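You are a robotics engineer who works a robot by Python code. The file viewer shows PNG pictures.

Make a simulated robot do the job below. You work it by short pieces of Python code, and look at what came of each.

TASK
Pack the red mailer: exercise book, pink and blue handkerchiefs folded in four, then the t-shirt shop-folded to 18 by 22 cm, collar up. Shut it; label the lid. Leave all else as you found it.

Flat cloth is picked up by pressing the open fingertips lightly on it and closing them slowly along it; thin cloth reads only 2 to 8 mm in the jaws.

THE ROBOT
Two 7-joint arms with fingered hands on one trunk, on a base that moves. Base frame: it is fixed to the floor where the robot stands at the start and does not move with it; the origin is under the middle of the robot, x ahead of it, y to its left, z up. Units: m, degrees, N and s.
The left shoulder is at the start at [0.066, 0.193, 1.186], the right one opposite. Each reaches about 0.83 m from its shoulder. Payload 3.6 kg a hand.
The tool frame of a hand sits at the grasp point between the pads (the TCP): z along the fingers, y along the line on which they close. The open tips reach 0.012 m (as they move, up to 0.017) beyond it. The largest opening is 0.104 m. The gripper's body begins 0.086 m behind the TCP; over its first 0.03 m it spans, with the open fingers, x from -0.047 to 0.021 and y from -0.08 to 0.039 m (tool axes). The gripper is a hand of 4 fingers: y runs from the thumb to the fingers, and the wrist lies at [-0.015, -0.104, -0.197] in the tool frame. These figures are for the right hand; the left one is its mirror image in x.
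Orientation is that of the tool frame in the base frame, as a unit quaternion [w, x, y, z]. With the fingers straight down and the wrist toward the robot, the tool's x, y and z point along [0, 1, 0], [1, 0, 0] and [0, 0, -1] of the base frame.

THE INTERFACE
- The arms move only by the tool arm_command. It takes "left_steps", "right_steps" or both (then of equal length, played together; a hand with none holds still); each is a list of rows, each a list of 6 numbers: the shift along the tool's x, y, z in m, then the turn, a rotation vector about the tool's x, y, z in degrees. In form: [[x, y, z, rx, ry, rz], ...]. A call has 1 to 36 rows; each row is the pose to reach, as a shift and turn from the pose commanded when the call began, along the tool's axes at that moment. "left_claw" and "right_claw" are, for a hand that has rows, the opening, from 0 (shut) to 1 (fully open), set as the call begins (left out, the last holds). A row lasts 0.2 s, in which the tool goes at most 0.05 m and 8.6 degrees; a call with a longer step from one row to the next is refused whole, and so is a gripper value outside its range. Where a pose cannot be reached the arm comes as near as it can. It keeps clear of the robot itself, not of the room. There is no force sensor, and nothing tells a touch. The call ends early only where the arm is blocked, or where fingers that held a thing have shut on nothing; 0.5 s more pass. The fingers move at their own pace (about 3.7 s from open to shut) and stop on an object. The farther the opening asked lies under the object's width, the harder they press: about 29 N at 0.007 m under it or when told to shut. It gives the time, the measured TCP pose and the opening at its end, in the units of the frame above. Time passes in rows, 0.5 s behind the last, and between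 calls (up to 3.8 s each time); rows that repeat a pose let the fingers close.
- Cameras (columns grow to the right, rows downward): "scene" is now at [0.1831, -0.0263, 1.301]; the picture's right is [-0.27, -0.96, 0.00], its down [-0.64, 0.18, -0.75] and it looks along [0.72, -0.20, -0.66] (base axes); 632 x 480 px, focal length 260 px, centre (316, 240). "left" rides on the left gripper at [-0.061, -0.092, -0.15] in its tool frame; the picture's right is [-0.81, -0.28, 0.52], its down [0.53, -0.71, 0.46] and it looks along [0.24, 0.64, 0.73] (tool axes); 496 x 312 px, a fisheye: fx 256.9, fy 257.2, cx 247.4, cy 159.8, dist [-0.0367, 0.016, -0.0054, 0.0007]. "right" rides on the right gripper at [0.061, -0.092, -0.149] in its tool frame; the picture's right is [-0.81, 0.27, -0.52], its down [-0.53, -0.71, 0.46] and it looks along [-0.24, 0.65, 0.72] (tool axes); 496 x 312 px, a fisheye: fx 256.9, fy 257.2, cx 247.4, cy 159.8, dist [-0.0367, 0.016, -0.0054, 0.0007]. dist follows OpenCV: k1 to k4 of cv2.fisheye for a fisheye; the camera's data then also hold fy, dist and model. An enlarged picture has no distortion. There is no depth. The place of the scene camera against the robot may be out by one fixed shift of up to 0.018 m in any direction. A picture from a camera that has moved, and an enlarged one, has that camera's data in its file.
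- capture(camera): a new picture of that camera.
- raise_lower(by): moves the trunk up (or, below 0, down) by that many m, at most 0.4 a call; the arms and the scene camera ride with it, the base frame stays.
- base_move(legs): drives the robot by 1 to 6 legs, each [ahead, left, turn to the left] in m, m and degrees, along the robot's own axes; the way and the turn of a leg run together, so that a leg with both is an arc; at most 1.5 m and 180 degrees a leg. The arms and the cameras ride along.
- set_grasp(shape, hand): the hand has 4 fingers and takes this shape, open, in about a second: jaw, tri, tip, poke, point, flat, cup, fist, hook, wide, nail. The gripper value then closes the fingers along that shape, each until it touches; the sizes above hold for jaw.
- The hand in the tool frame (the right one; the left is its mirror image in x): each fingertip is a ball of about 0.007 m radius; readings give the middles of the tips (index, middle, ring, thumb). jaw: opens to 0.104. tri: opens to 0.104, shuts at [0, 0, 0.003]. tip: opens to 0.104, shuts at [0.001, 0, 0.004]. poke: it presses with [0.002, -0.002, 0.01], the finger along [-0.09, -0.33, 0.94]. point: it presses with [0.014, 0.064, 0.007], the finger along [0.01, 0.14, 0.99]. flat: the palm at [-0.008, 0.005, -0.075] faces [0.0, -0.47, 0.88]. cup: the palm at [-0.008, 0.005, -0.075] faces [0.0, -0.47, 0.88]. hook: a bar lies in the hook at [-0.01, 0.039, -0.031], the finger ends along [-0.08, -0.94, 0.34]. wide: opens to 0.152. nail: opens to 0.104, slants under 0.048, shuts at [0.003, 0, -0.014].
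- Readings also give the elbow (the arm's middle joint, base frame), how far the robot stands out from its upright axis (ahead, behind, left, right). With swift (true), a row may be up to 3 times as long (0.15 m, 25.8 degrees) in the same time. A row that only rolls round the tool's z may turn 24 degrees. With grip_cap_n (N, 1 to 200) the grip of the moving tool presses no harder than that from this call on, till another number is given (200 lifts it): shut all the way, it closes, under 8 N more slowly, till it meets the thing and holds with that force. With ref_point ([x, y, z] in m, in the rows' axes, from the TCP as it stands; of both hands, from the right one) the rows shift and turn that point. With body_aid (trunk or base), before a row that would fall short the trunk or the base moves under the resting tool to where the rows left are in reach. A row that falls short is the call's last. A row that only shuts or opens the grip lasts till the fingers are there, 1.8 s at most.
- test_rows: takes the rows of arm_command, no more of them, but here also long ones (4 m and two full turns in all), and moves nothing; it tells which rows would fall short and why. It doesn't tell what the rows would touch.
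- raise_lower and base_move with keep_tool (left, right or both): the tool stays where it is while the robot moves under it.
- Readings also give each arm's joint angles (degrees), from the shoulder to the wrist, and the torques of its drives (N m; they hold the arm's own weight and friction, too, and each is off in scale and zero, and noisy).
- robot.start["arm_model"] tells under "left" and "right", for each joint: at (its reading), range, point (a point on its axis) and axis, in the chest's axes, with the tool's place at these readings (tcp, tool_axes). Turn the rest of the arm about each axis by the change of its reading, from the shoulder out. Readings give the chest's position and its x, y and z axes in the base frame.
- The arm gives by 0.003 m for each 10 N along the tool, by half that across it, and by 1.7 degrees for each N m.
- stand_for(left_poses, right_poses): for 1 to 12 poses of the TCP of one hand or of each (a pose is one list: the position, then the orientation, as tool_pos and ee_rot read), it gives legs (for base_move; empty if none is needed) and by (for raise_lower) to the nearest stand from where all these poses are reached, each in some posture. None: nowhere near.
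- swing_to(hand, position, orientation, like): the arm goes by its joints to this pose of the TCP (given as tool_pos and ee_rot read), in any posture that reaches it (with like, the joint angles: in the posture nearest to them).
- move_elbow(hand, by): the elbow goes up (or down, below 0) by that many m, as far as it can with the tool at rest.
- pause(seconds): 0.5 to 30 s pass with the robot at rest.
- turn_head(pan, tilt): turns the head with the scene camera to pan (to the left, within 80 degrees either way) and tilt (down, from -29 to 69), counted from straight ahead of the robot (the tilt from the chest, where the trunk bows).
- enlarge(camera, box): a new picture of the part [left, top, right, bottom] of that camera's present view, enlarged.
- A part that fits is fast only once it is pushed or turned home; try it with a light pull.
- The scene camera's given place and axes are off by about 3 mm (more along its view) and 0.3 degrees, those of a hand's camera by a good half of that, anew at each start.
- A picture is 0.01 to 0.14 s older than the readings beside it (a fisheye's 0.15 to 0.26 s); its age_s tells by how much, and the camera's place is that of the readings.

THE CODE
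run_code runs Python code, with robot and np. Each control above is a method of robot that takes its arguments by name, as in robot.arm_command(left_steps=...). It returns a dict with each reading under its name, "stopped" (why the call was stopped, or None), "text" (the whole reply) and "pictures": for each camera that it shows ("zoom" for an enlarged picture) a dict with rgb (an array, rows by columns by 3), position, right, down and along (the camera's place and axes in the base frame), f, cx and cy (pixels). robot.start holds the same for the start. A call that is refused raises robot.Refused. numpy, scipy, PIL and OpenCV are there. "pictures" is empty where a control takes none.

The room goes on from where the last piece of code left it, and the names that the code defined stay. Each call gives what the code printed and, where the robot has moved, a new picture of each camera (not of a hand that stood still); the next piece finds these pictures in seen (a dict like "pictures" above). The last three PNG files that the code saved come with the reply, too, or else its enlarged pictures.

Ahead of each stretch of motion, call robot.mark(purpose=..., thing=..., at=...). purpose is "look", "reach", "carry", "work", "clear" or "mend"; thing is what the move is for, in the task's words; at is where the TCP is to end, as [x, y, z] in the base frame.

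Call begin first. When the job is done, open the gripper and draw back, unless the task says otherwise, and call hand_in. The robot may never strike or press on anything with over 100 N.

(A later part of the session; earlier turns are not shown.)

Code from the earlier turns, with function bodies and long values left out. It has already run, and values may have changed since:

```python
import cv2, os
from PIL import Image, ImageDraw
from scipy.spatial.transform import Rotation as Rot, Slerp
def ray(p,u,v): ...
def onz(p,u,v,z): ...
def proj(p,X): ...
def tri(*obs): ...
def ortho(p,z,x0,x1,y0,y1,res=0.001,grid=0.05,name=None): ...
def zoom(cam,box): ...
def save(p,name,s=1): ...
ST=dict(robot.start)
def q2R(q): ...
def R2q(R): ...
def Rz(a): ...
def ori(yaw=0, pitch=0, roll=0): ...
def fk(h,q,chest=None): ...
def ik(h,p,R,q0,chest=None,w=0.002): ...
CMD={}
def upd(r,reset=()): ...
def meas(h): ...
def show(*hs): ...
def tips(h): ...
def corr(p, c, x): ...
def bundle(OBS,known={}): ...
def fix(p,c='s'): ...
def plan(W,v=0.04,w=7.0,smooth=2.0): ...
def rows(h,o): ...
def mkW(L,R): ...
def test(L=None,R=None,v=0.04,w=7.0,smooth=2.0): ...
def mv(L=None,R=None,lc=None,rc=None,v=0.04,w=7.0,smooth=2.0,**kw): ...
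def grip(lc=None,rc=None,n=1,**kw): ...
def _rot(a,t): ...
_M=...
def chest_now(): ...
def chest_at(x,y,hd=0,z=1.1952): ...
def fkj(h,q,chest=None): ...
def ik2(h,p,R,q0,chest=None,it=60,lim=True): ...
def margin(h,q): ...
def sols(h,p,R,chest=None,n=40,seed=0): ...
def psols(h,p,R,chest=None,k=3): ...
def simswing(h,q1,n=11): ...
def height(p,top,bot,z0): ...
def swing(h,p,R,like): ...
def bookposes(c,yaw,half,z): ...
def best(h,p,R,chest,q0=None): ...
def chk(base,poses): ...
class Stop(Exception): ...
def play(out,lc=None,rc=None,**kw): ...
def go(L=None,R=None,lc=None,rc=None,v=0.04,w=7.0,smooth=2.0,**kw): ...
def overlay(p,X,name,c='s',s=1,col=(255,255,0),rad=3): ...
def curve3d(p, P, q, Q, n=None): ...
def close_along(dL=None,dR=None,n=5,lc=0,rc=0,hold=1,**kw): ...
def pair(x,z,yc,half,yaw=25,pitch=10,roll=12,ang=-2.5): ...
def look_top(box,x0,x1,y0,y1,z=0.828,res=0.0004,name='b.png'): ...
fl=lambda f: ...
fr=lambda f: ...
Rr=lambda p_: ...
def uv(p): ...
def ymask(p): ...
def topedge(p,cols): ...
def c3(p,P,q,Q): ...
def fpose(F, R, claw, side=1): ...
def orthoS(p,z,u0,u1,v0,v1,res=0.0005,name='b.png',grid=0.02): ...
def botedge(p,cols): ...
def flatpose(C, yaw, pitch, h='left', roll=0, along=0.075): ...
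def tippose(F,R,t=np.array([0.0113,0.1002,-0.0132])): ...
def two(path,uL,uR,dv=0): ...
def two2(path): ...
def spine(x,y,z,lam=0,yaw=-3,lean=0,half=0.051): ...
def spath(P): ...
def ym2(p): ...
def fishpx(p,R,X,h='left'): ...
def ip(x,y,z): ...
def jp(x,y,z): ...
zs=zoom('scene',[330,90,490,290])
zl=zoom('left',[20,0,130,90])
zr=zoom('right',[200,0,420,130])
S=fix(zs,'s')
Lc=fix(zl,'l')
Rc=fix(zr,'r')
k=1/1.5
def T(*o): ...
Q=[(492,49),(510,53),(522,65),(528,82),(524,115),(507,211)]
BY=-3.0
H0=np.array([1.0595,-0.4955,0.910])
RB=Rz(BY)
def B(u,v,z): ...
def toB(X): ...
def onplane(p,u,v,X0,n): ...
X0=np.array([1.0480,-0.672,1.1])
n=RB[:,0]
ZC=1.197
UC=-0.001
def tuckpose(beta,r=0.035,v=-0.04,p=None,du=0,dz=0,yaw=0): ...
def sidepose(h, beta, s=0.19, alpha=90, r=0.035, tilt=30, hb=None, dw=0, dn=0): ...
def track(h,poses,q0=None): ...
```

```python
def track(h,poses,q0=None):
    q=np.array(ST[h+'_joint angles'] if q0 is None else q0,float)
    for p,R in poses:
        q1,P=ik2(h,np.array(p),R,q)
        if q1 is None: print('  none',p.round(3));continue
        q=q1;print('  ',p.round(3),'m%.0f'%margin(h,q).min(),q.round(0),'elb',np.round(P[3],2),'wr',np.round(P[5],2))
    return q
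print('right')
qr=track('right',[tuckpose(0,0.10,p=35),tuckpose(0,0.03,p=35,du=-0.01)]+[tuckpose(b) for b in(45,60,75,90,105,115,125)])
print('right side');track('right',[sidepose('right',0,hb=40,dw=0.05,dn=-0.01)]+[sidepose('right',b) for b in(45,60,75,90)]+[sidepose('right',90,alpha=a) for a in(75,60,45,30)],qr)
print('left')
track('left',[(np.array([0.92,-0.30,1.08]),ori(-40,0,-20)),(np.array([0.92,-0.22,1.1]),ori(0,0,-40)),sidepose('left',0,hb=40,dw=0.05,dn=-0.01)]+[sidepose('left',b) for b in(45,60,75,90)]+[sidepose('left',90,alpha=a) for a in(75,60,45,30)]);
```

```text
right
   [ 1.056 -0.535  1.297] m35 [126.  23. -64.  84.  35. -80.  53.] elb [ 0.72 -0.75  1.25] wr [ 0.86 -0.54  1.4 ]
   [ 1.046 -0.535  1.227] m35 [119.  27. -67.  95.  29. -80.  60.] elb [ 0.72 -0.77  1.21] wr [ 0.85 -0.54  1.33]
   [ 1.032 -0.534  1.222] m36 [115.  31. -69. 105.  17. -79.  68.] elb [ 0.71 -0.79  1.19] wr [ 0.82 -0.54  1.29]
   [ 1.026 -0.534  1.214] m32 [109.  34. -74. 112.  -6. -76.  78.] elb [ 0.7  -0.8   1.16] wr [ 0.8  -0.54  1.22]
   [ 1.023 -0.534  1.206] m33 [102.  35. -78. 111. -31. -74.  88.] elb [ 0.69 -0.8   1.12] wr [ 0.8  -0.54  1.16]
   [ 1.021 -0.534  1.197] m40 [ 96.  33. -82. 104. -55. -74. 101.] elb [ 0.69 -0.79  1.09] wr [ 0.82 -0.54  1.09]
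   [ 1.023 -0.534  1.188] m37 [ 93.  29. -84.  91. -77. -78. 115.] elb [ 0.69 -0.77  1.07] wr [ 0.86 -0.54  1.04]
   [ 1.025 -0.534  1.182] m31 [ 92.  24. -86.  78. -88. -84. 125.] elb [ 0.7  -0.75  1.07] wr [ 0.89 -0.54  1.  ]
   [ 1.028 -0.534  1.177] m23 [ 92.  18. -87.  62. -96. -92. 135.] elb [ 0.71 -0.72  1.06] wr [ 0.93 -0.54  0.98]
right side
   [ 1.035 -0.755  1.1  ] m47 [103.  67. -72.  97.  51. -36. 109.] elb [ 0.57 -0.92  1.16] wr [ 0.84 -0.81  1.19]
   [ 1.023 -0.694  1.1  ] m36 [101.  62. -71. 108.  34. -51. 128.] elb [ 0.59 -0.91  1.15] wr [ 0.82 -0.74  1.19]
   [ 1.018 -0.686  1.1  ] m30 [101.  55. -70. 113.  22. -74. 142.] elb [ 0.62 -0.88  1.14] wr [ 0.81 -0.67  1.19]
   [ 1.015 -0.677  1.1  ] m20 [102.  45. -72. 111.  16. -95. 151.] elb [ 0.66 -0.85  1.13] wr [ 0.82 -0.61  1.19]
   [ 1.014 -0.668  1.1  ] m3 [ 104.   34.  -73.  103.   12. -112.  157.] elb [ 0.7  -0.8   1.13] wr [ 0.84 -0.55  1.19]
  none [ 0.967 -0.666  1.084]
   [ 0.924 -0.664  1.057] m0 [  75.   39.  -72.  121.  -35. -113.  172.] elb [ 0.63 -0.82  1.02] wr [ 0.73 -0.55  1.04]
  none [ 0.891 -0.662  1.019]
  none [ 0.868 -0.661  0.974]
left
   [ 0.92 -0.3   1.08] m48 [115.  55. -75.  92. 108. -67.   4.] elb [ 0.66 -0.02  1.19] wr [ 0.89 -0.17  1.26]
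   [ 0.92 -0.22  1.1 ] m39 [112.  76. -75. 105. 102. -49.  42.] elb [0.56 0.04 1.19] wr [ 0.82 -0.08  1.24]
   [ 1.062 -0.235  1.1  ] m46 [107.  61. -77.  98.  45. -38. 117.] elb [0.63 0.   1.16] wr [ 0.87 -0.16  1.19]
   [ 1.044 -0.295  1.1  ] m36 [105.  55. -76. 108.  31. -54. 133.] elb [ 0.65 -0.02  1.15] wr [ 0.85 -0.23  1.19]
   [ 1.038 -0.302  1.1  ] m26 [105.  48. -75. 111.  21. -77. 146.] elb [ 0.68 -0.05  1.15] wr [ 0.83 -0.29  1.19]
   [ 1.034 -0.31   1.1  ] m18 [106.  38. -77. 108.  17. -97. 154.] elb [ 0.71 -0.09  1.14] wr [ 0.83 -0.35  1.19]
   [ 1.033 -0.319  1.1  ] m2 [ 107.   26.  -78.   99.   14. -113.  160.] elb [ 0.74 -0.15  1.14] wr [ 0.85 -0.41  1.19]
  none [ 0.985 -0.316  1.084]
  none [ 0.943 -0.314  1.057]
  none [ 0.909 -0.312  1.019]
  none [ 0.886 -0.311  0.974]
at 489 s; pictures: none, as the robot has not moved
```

```python
p,R=meas('left')
for nm,(u,v),xx in[('ring tip',(78,392),0.028),('ring dip',(85,430),0.022),('ring pip',(133,440),0.022),('idx tip',(143,540),-0.009),('idx dip',(165,523),-0.015),('idx pip',(182,482),-0.015),('idx mcp',(174,410),-0.012),('mid pip',(201,463),0.004),('thumb tip',(5,515),0),('thumb ip',(2,484),-0.006)]:
    X=onplane(S,u*k,v*k,p+R[:,0]*xx,R[:,0]);print(nm,(R.T@(X-p)).round(3))
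print(np.array(ST['left_fingertips']))
```

```text
ring tip [ 0.028 -0.008 -0.056]
ring dip [ 0.022 -0.001 -0.038]
ring pip [ 0.022  0.024 -0.036]
idx tip [-0.009  0.034  0.005]
idx dip [-0.015  0.041 -0.011]
idx pip [-0.015  0.043 -0.035]
idx mcp [-0.012  0.031 -0.071]
mid pip [ 0.004  0.057 -0.037]
thumb tip [ 0.    -0.037  0.003]
thumb ip [-0.006 -0.042 -0.018]
[[-0.0082  0.0363  0.004 ]
 [ 0.0078  0.036   0.0052]
 [ 0.0253 -0.0082 -0.0543]
 [-0.0003 -0.0367  0.0029]]
at 489 s; pictures: none, as the robot has not moved
```

```python
VT=-0.02
pre=(B(-0.010,VT,1.231),ori(BY,35,0))
robot.mark(purpose='reach',thing='red mailer tuck flap',at=[float(a) for a in pre[0]])
Lw=[(np.array([0.92,-0.30,1.08]),ori(-45,-4,-18)),(np.array([0.93,-0.22,1.10]),ori(-5,0,-42)),(np.array([0.99,-0.185,1.12]),ori(25,0,-62)),(np.array([1.03,-0.18,1.125]),ori(37,0,-70))]
Rw=[(np.array([0.86,-0.66,1.12]),ori(3,15,0)),(np.array([0.94,-0.57,1.26]),ori(0,30,0)),(B(-0.03,VT,1.30),ori(BY,35,0)),(B(-0.010,VT,1.288),ori(BY,35,0))]
go(L=Lw,R=Rw,lc=0.55,rc=0.55,v=0.045,w=8,smooth=2)
show();print(toB(tips('right')[0]).round(4),toB(tips('right')[3]).round(4))
```

```text
left pos [ 1.0296 -0.1793  1.1251] err [-0.0004  0.0007  0.0001] rot err 0.2 w 0.0568 q [104.9, 73.6, -77.3, 103.2, 44.7, -24.5, 122.0] elb [0.57, 0.034, 1.169]
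right pos [ 1.0482 -0.5145  1.2881] err [-0.0003  0.0004  0.0001] rot err 0.2 w 0.0575 q [127.8, 22.1, -67.6, 85.9, 35.4, -80.6, 57.4] elb [0.72, -0.74, 1.255]
t 493.6 base [0.3752, -0.4413, -2.3] chest [0.4208, -0.4445, 1.1951]
[ 0.0207 -0.0127  1.3047] [-0.0376 -0.0202  1.2646]
at 494 s; pictures: scene, right, left
```

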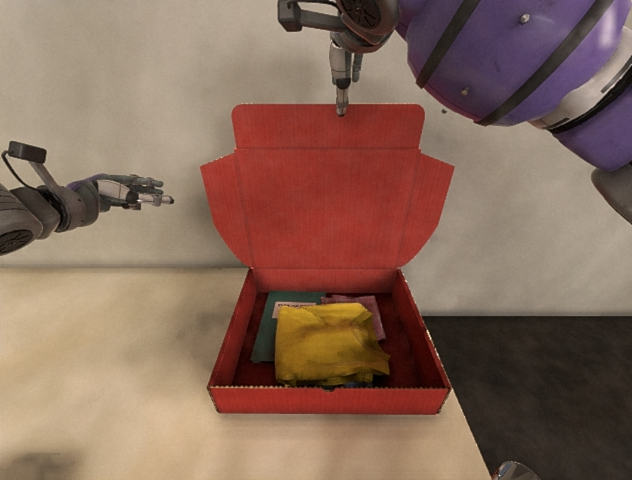

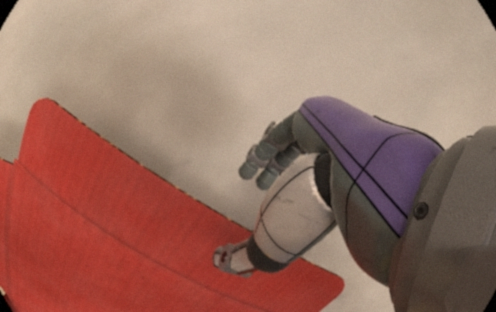

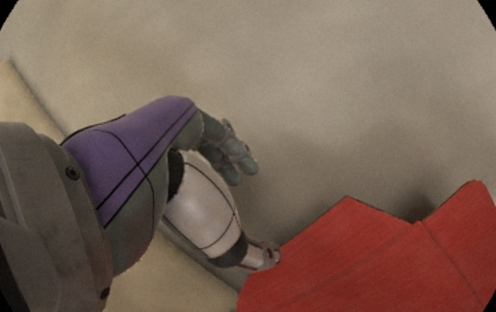

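```python
pre=(B(-0.008,VT,1.231),ori(BY,35,0))
go(R=[pre],v=0.025)
save(robot.capture(camera='left')['pictures']['left'],'a.png',1.5)
robot.mark(purpose='work',thing='red mailer tuck flap',at=[float(a) for a in tuckpose(35,0.04,VT)[0]])
end=tuckpose(35,0.04,VT)
path=[(pre[0]+(end[0]-pre[0])*max(0,min(1,(k-5)/5)),pre[1]) for k in range(1,12)]
play({'right':path},rc=0,grip_cap_n=12)
show()
zs=zoom('scene',[190,40,470,250]);save(zs,'b.png',1.3)
save(robot.capture(camera='left')['pictures']['left'],'c.png',1.5)
```

```text
left pos [ 1.0295 -0.1793  1.1248] err [-0.0005  0.0007 -0.0002] rot err 0.2 w 0.0568 q [104.8, 73.7, -77.2, 103.2, 44.6, -24.5, 122.1] elb [0.57, 0.034, 1.169]
right pos [ 1.0345 -0.5139  1.2293] err [-0.      0.0003 -0.0005] rot err 0.4 w 0.0053 q [121.5, 25.9, -69.7, 96.0, 30.5, -81.7, 63.6] elb [0.718, -0.76, 1.221]
t 499.5 base [0.3752, -0.4413, -2.3] chest [0.4209, -0.4446, 1.1953]
at 500 s; pictures: scene, right, a.png, b.png, c.png
```

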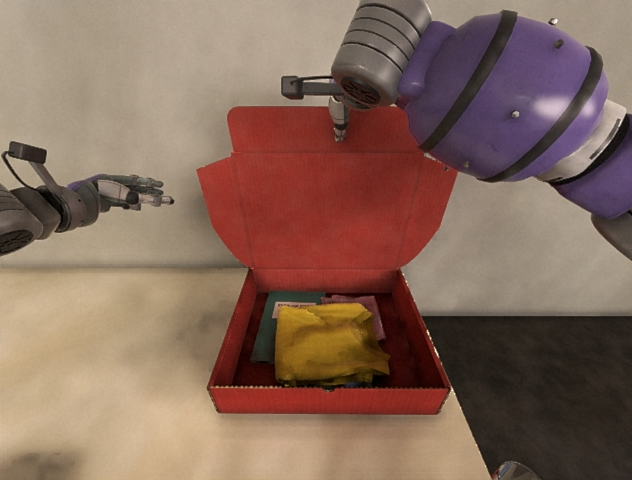

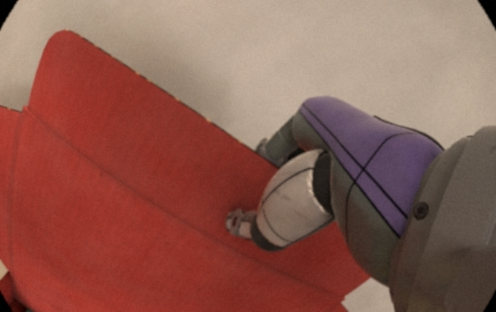

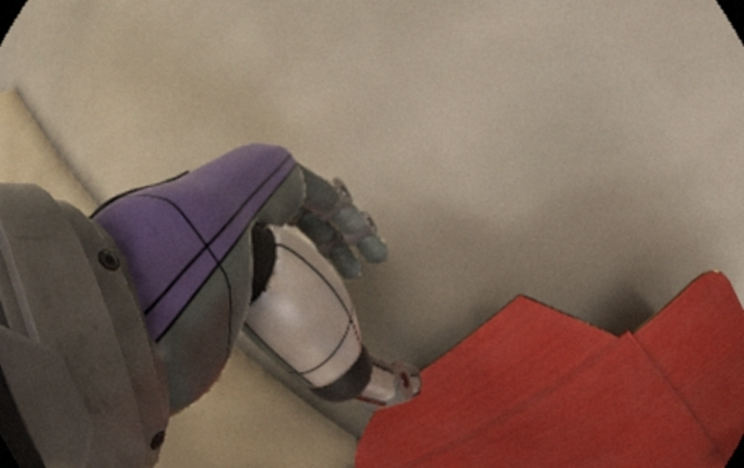

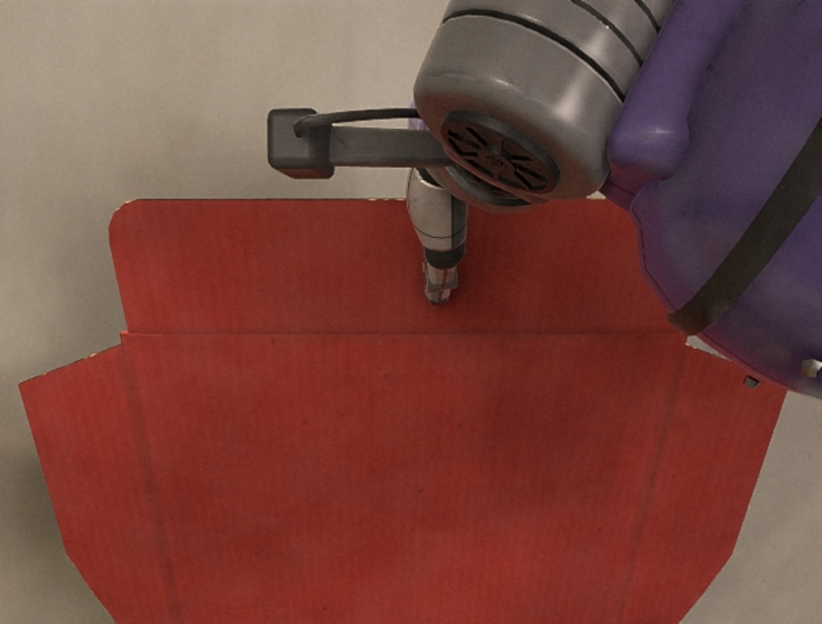

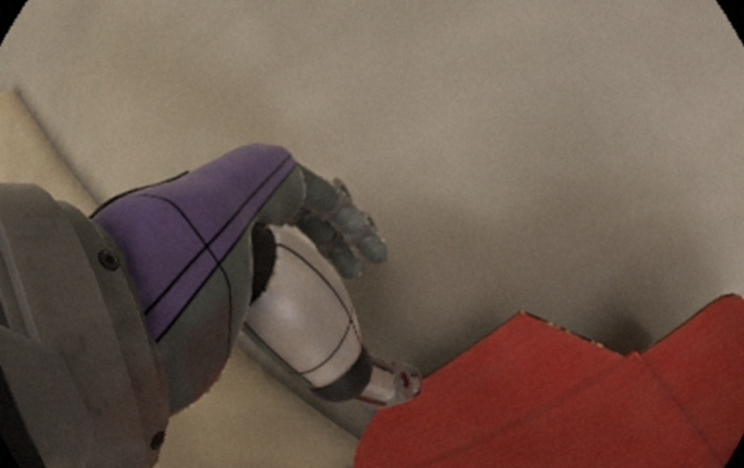

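```python
prof=[(0.0,0.0),(0.004,0.012),(0.012,0.023),(0.026,0.034),(0.042,0.044),(0.061,0.053),(0.088,0.063),(0.121,0.073),(0.2535,0.073),(0.280,0.0)]
def lidpts(al,be,gl,gr,box=(0,0,0)):
    Rb=Rz(BY+box[2]);O=H0+np.array([box[0],box[1],0])
    Rl=Rb@Rot.from_euler('y',-(90-al),degrees=True).as_matrix();f=lambda P:O+np.array(P,float)@Rl.T
    u0=-0.0022;b=np.radians(be);out={}
    out['lid']=f([(u0,0.177,0),(u0,0.177,0.287),(u0,-0.177,0.287),(u0,-0.177,0)])
    out['tuck']=f([(u0-w*np.sin(b),v,0.287+w*np.cos(b)) for v,w in[(0.171,0),(0.171,0.056),(0.168,0.066),(0.161,0.073),(0.151,0.076),(-0.151,0.076),(-0.161,0.073),(-0.168,0.066),(-0.171,0.056),(-0.171,0)]])
    for nm,g,sg in(('fl',gl,1),('fr',gr,-1)):
        g=np.radians(g);out[nm]=f([(u0-w*np.sin(g),sg*(0.177+w*np.cos(g)),s) for s,w in prof])
    out['rim']=O+np.array([(0.001,0.1885,-0.002),(-0.2955,0.1885,-0.002),(-0.2955,-0.1885,-0.002),(0.001,-0.1885,-0.002)])@Rb.T
    return out
def over(pic,c,al,be,gl,gr,box=(0,0,0),name='ov.png',s=1.5):
    p=fix(pic,c);im=cv2.resize(np.ascontiguousarray(pic['rgb']),None,fx=s,fy=s,interpolation=cv2.INTER_CUBIC)
    for nm,P in lidpts(al,be,gl,gr,box).items():
        D=np.concatenate([np.linspace(P[i],P[i+1],12) for i in range(len(P)-1)]);U=(proj(p,D)+0.5)*s-0.5
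        cv2.polylines(im,[np.round(U*16).astype(np.int32)],False,(0,255,255) if nm!='tuck' else (0,255,0),1,cv2.LINE_AA,4)
    Image.fromarray(im).save(name)
pl=robot.capture(camera='left')['pictures']['left'];pr=robot.capture(camera='right')['pictures']['right']
S=fix(zs,'s');Lc=fix(pl,'l');Rc=fix(pr,'r')
X,e=tri((S,121/1.3,333/1.3),(Lc,637/1.5,352/1.5),(Rc,24,107));print('TL',toB(X).round(4),e)
X,e=tri((S,20/1.3,384/1.3),(Lc,521/1.5,313/1.5));print('flapL',toB(X).round(4),e)
over(zs,'s',86.5,10,0,0,name='a.png',s=1.3);over(pl,'l',86.5,10,0,0,name='b.png');over(pr,'r',86.5,10,0,0,name='c.png')
print(np.array(ST['right_fingertips']),[toB(t).round(4) for t in tips('right')])
```

```text
TL [-0.0211  0.1765  1.1957] [0.0002, 0.0017, 0.0018]
flapL [-0.0157  0.2499  1.1622] [0.0002, 0.0002]
[[ 0.0058  0.0071  0.0015]
 [-0.0105  0.0053  0.0039]
 [-0.0271  0.0061  0.0003]
 [ 0.0009 -0.0095  0.002 ]] [array([-0.0174, -0.0138,  1.2321]), array([-0.0174, -0.0301,  1.2292]), array([-0.0187, -0.0467,  1.2326]), array([-0.0307, -0.0188,  1.2222])]
at 500 s; pictures: a.png, b.png, c.png
```

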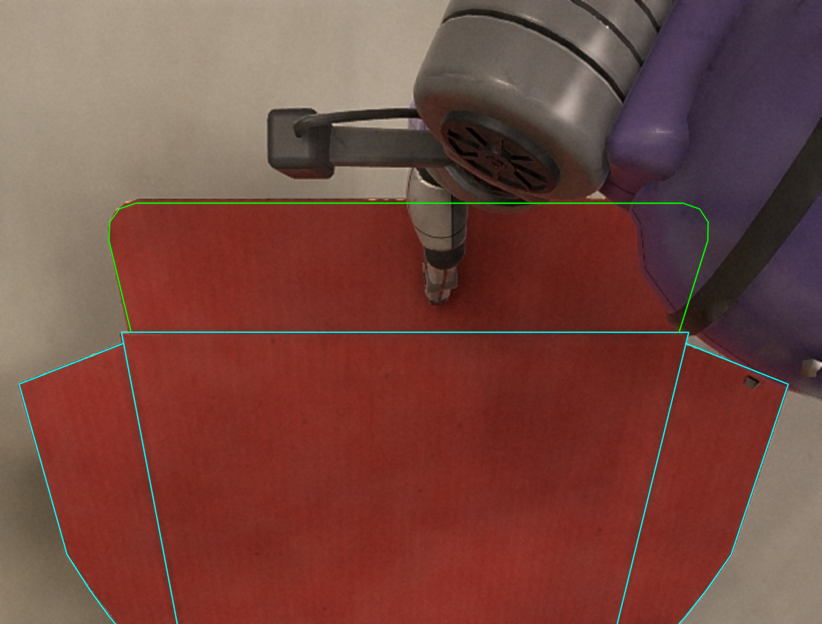

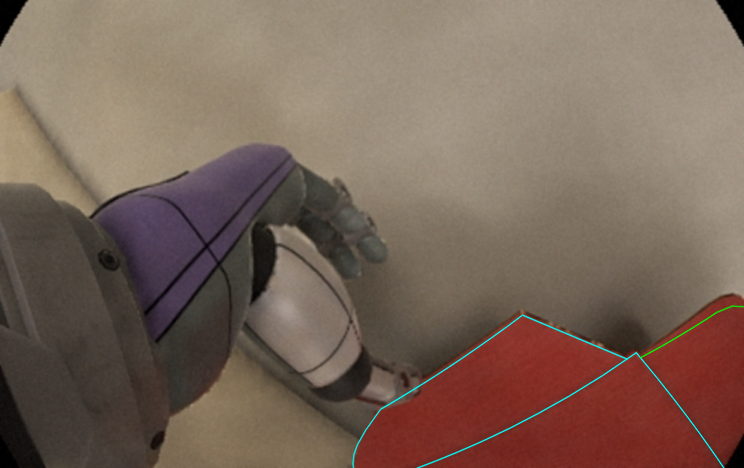

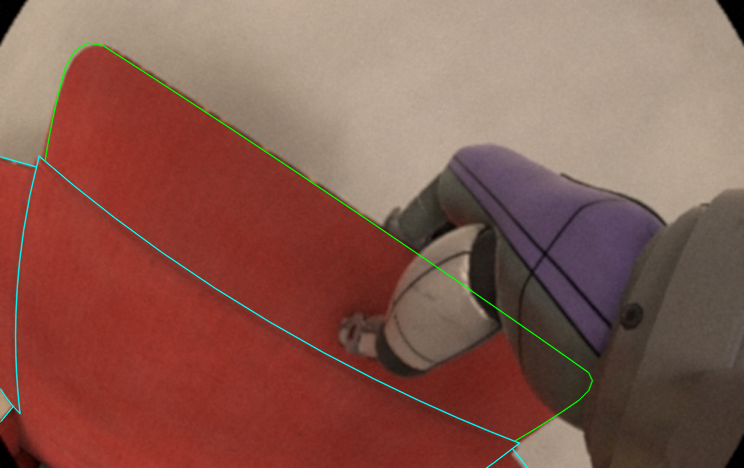

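```python
def tp(b,p,r=0.031,uc=-0.018,zc=1.1965):
    R=ori(BY,p,0);b=np.radians(b)
    return (B(uc-r*np.sin(b),VT,zc+r*np.cos(b))-0.003*R[:,2],R)
print(tp(8,35)[0],CMD['right'][0])
robot.mark(purpose='work',thing='red mailer tuck flap',at=[float(a) for a in tp(70,90)[0]])
go(R=[tp(20,47),tp(35,62),tp(52,77),tp(70,90)],w=6,smooth=1.5)
show()
def shots(al,be,gl,gr,box=(0,0,0),sb=[170,60,490,420],which='slr'):
    global zs,pl,pr,S,Lc,Rc
    zs=zoom('scene',sb);pl=robot.capture(camera='left')['pictures']['left'];pr=robot.capture(camera='right')['pictures']['right']
    S=fix(zs,'s');Lc=fix(pl,'l');Rc=fix(pr,'r');redo(al,be,gl,gr,box,which)
def redo(al,be,gl,gr,box=(0,0,0),which='slr'):
    if 's' in which: over(zs,'s',al,be,gl,gr,box,'a.png',1.5)
    if 'l' in which: over(pl,'l',al,be,gl,gr,box,'b.png',1.5)
    if 'r' in which: over(pr,'r',al,be,gl,gr,box,'c.png',1.5)
shots(86.5,66,0,0)
```

```text
[ 1.0345 -0.5142  1.2297] [ 1.0345 -0.5142  1.2298]
left pos [ 1.0288 -0.1794  1.1252] err [-0.0012  0.0006  0.0002] rot err 0.2 w 0.0568 q [104.9, 73.7, -77.2, 103.3, 44.7, -24.6, 122.0] elb [0.57, 0.034, 1.169]
right pos [ 1.0052 -0.5119  1.2109] err [-0.0032  0.0009  0.0038] rot err 0.1 w 0.0056 q [102.8, 31.4, -87.8, 107.2, -50.8, -80.1, 99.3] elb [0.6999, -0.785, 1.1189]
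t 502.2 base [0.3752, -0.4413, -2.3] chest [0.4202, -0.4445, 1.1947]
at 502 s; pictures: scene, right, a.png, b.png, c.png
```

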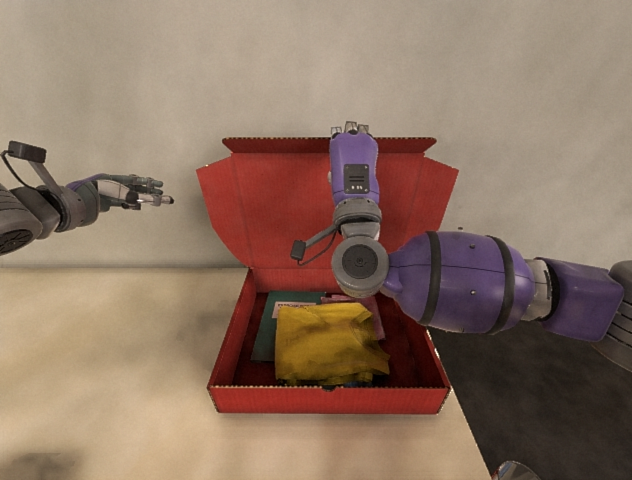

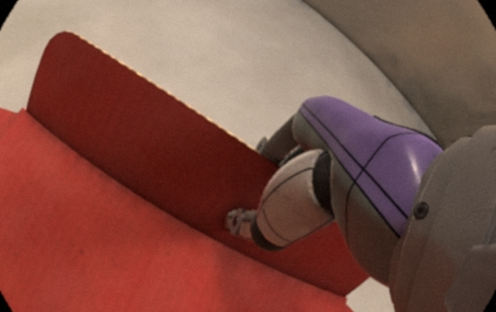

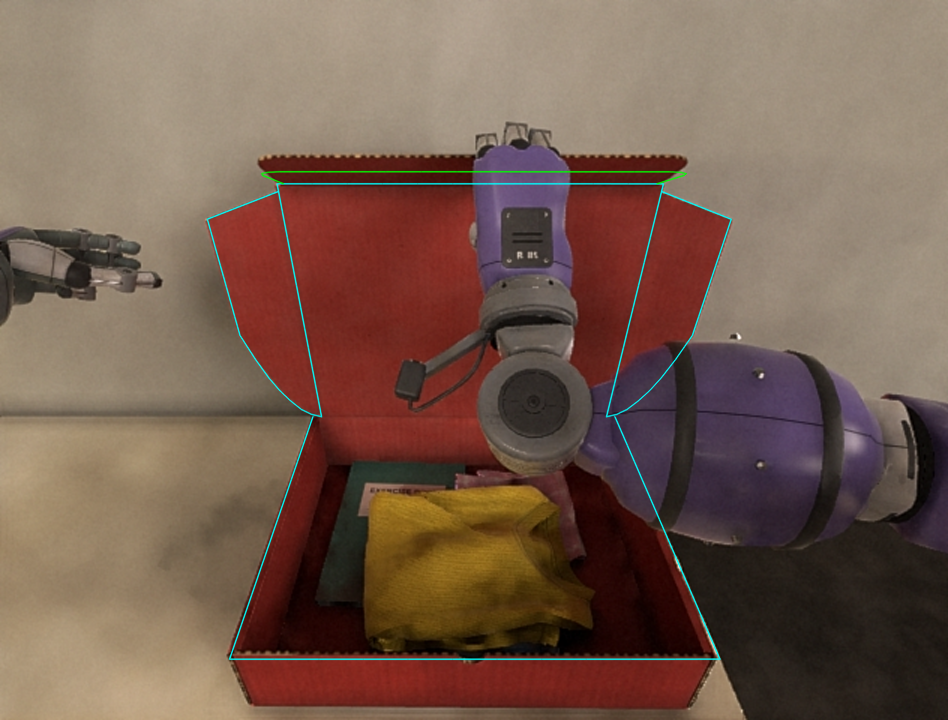

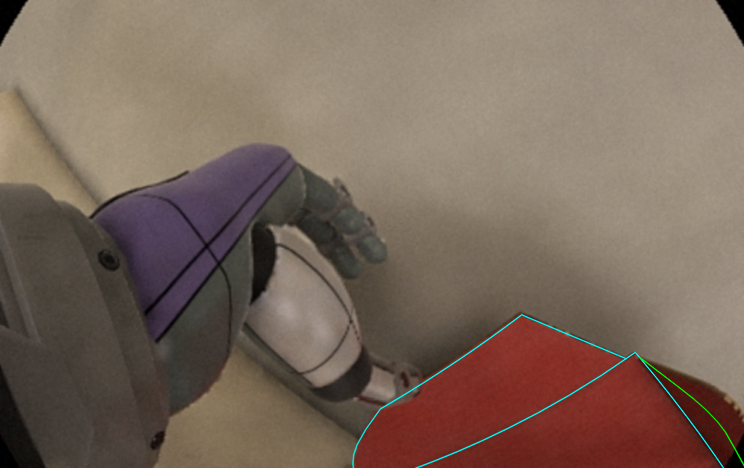

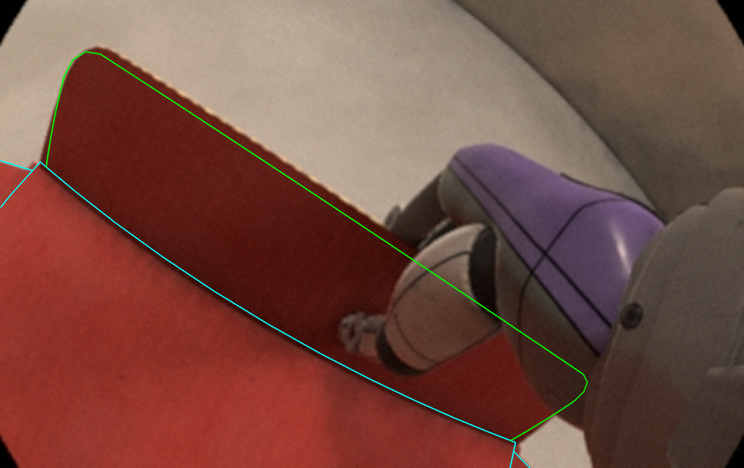

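```python
robot.mark(purpose='work',thing='red mailer tuck flap',at=[float(a) for a in tp(92,108)[0]])
go(R=[tp(78,98),tp(92,108)],w=5,smooth=1.5,rc=0,grip_cap_n=4)
show();print(np.array(ST['right_fingertips']),[toB(t).round(4) for t in tips('right')])
shots(86.5,88,0,0)
```

```text
left pos [ 1.0287 -0.1794  1.1253] err [-0.0013  0.0006  0.0003] rot err 0.2 w 0.0568 q [104.9, 73.7, -77.2, 103.3, 44.7, -24.6, 122.0] elb [0.57, 0.034, 1.169]
right pos [ 1.004  -0.5118  1.1987] err [-0.0027  0.001   0.0042] rot err 0.6 w 0.0064 q [99.4, 27.0, -93.4, 92.1, -74.3, -86.1, 114.1] elb [0.705, -0.764, 1.097]
t 503.7 base [0.3752, -0.4413, -2.3] chest [0.4201, -0.4446, 1.1947]
[[ 0.0057  0.0109  0.0036]
 [-0.0114  0.0073  0.0036]
 [-0.028   0.0093  0.0015]
 [ 0.0014 -0.0081  0.0022]] [array([-0.0546, -0.0134,  1.2101]), array([-0.0534, -0.0305,  1.2068]), array([-0.0559, -0.0471,  1.2082]), array([-0.0499, -0.0178,  1.1917])]
at 504 s; pictures: scene, right, a.png, b.png, c.png
```

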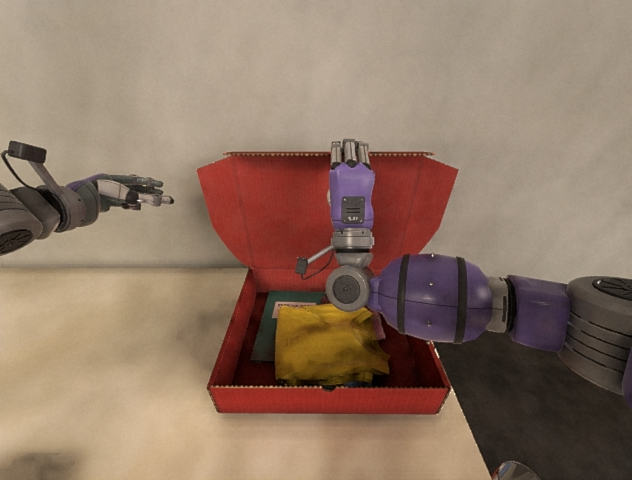

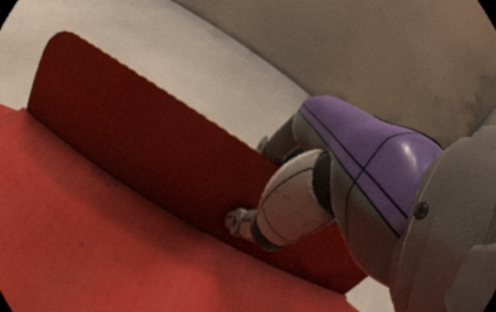

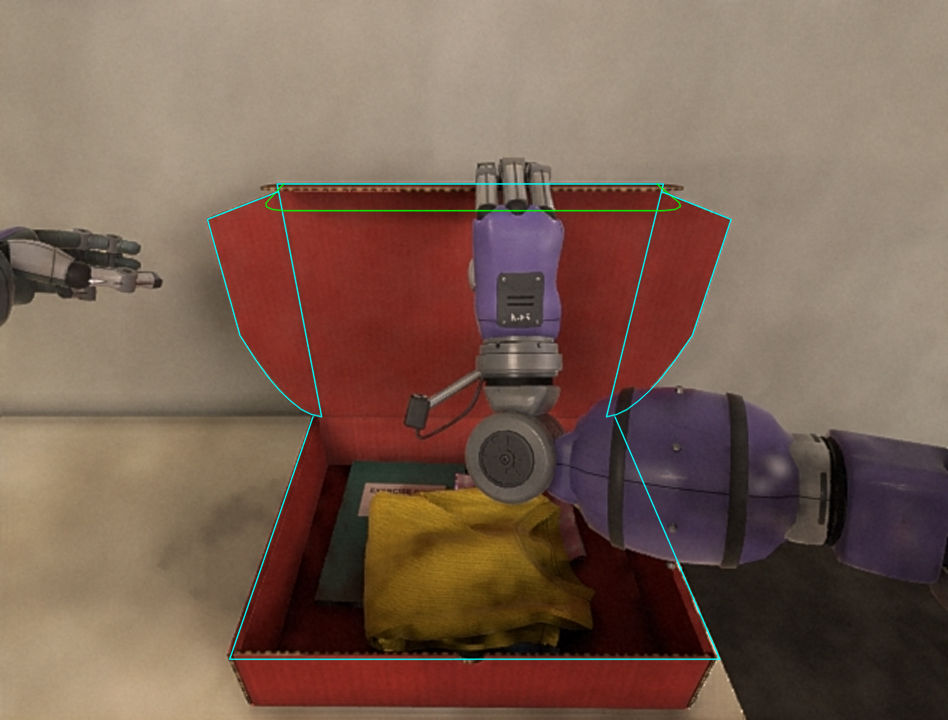

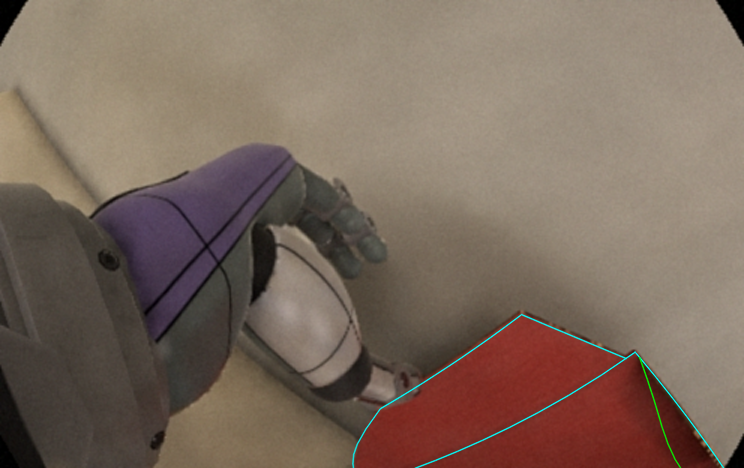

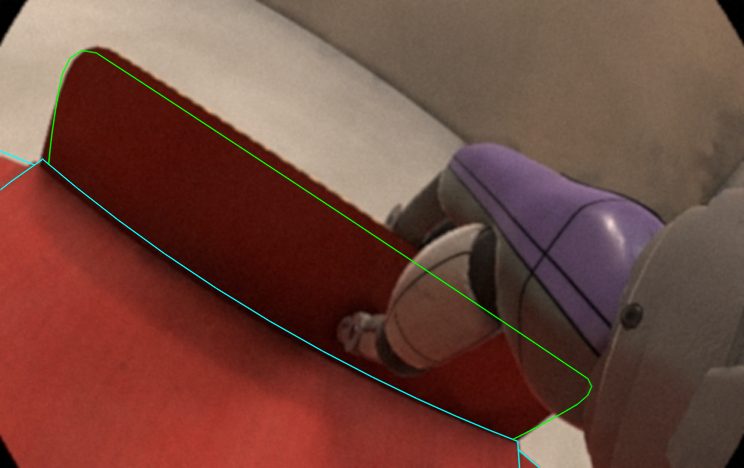

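```python
tq_loaded=np.array(ST['right_joint torques']);q_loaded=np.array(ST['right_joint angles'])
tgt=(B(-0.070,VT,1.213),ori(BY,88,0))
robot.mark(purpose='work',thing='red mailer tuck flap',at=[float(a) for a in tgt[0]])
p0,R0_=CMD['right']
sl=Slerp([0,1],Rot.from_matrix([R0_,tgt[1]]))
path=[(p0+(tgt[0]-p0)*np.array([f*f,f*f,f]),sl(f).as_matrix()) for f in np.linspace(0,1,11)[1:]]
play({'right':path},rc=0.6,grip_cap_n=10)
show();print([toB(t).round(4) for t in tips('right')]);print(tq_loaded,ST['right_joint torques'])
shots(86.5,50,0,0)
```

```text
left pos [ 1.0295 -0.1793  1.1249] err [-0.0005  0.0007 -0.0001] rot err 0.2 w 0.0568 q [104.8, 73.7, -77.2, 103.2, 44.7, -24.5, 122.0] elb [0.57, 0.034, 1.169]
right pos [ 0.9885 -0.5116  1.2126] err [-0.      0.0002 -0.0004] rot err 0.3 w 0.0615 q [102.4, 32.7, -86.7, 112.6, -48.0, -81.7, 95.3] elb [0.696, -0.792, 1.119]
t 506.2 base [0.3751, -0.4413, -2.3] chest [0.4209, -0.4445, 1.1951]
[array([-0.0645, -0.0133,  1.2503]), array([-0.065 , -0.0299,  1.2498]), array([-0.0689, -0.0478,  1.2516]), array([-0.0686, -0.0209,  1.1727])]
[12.04  0.11  4.03  0.34  0.54  0.32 -0.01] [14.94, 0.54, 6.83, 1.61, -0.6, -0.02, -0.09]
at 506 s; pictures: scene, right, a.png, b.png, c.png
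```

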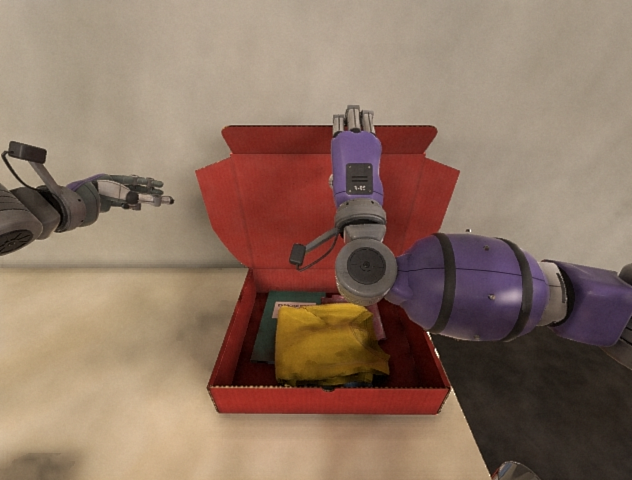

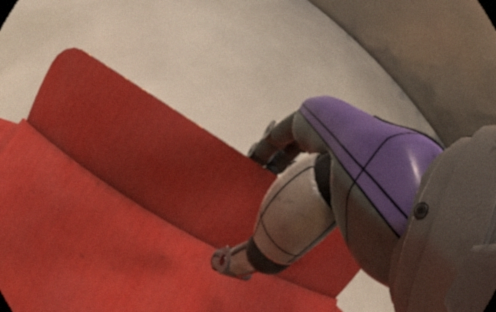

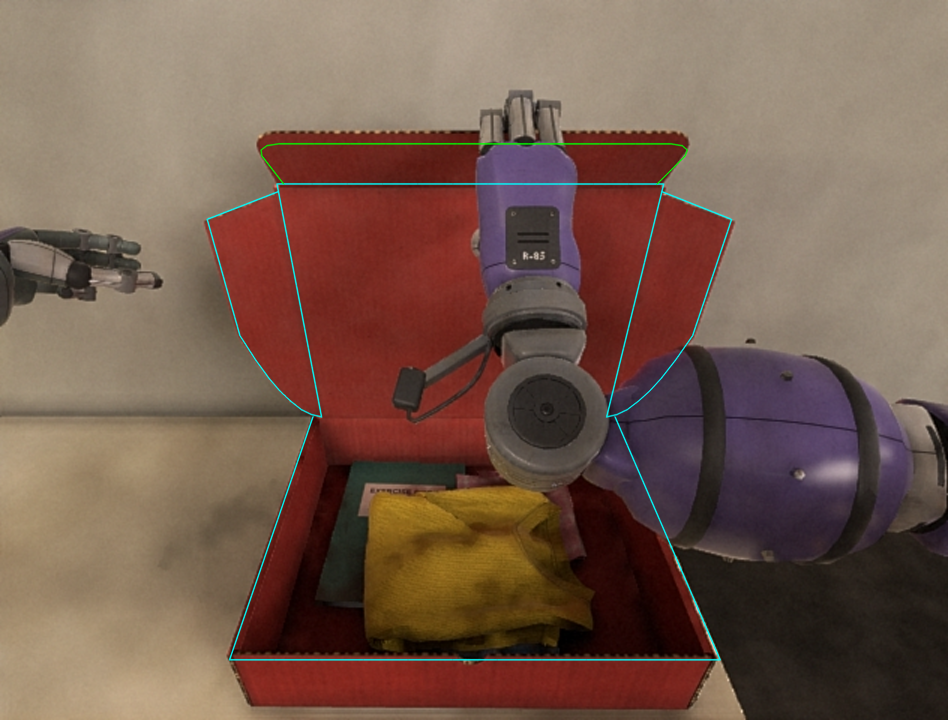

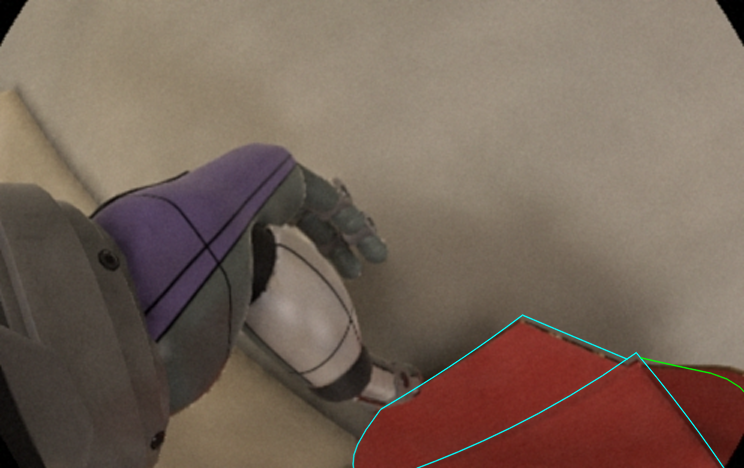

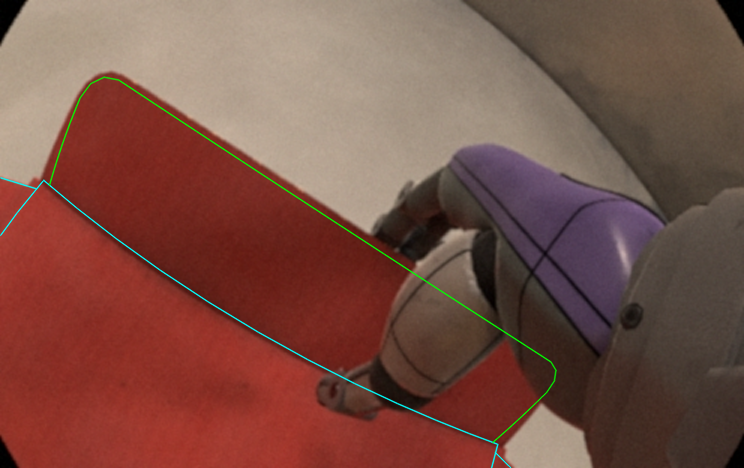

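```python
z=zoom('right',[215,100,325,210]);save(z,'d.png',1.5)
redo(85.7,41,0,0,which='sr')
def wrench(h,dq,q):
    pp,RR,P,J=fkj(h,q,None);return np.linalg.lstsq(J.T,dq,rcond=None)[0]
```

```text
at 506 s; pictures: d.png, a.png, c.png
```

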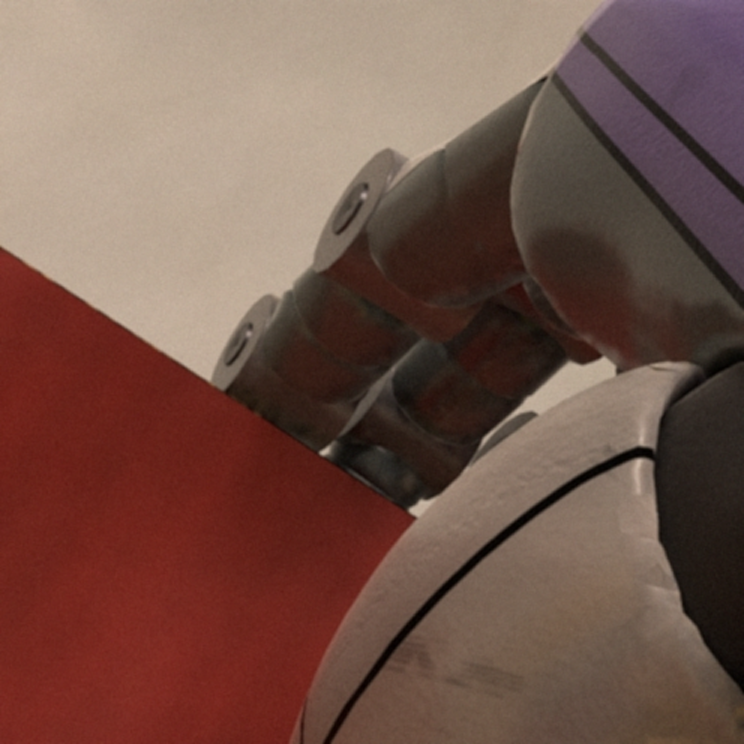

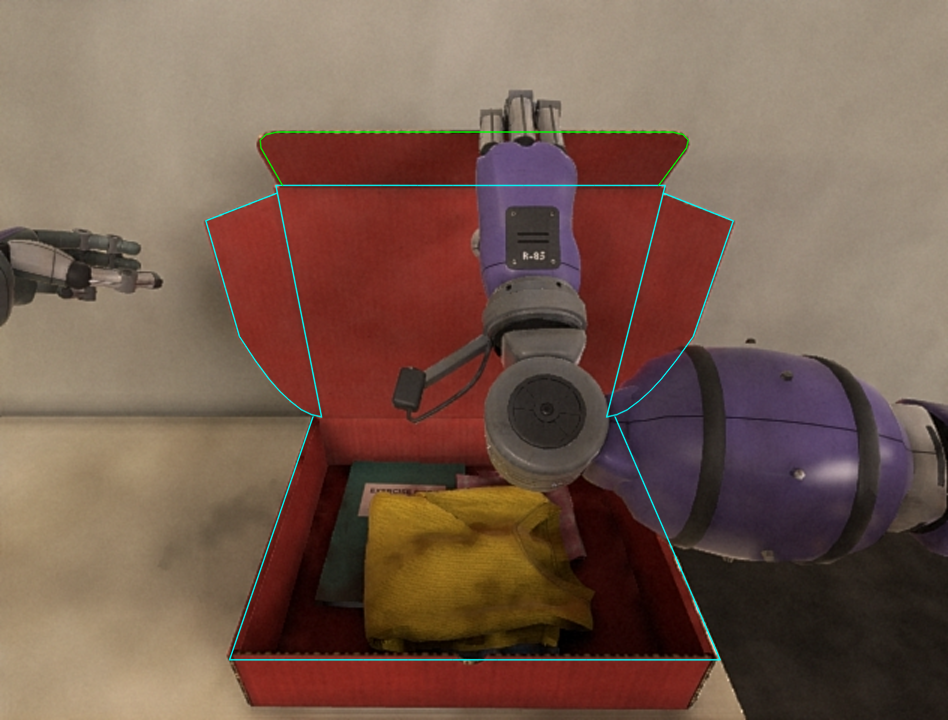

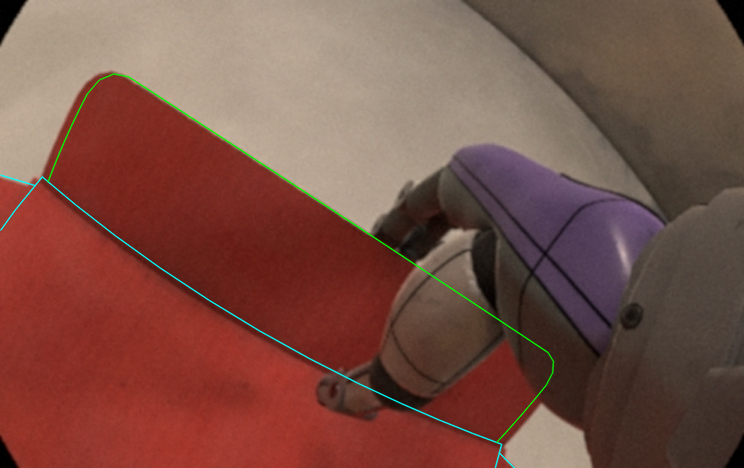

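```python
def tipF(b,r,C,n=0.0085):
    b=np.radians(b);return np.array([C[0]-r*np.sin(b)+n*np.cos(b),C[1]+r*np.cos(b)+n*np.sin(b)])
path=[];N=12
for k_ in range(1,N+1):
    f=k_/N;b=45+(95-45)*f;r=0.0686-0.010*min(1,f*1.3);p=88+(98-88)*f*f;claw=max(0.012,0.6-0.054*k_)
    C=(-0.0225+0.010*f,1.1955);F=tipF(b,r,C);R=ori(BY,p,0)
    path.append(fpose(B(F[0],VT,F[1]),R,claw))
print([toB(x[0]).round(3) for x in path])
robot.mark(purpose='work',thing='red mailer tuck flap',at=[float(a) for a in path[-1][0]])
play({'right':path},rc=0,grip_cap_n=15)
show();print([toB(t).round(4) for t in tips('right')]);print(ST['right_joint torques'])
shots(88,92,0,0,which='sr');z=zoom('right',[190,120,300,260]);save(z,'d.png',1.5)
```

```text
[array([-0.072, -0.02 ,  1.211]), array([-0.074, -0.02 ,  1.21 ]), array([-0.075, -0.02 ,  1.208]), array([-0.076, -0.02 ,  1.207]), array([-0.077, -0.02 ,  1.205]), array([-0.077, -0.02 ,  1.203]), array([-0.077, -0.02 ,  1.202]), array([-0.076, -0.02 ,  1.2  ]), array([-0.075, -0.02 ,  1.198]), array([-0.075, -0.02 ,  1.197]), array([-0.075, -0.02 ,  1.195]), array([-0.075, -0.02 ,  1.191])]
left pos [ 1.029  -0.1793  1.1251] err [-0.001   0.0007  0.0001] rot err 0.2 w 0.0568 q [104.9, 73.7, -77.2, 103.2, 44.7, -24.5, 122.0] elb [0.57, 0.034, 1.169]
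right pos [ 0.9829 -0.5118  1.1921] err [-0.0011 -0.0002  0.0013] rot err 0.3 w 0.0371 q [99.0, 31.1, -91.5, 105.8, -63.8, -85.0, 103.3] elb [0.695, -0.783, 1.1]
t 509.1 base [0.3752, -0.4413, -2.3] chest [0.4204, -0.4445, 1.1949]
[array([-0.0768, -0.0141,  1.2323]), array([-0.0757, -0.0318,  1.2268]), array([-0.0812, -0.0473,  1.2285]), array([-0.0712, -0.0203,  1.179 ])]
[12.13, 0.15, 5.28, 0.96, 0.23, 0.0, -0.05]
at 510 s; pictures: scene, right, a.png, c.png, d.png
```

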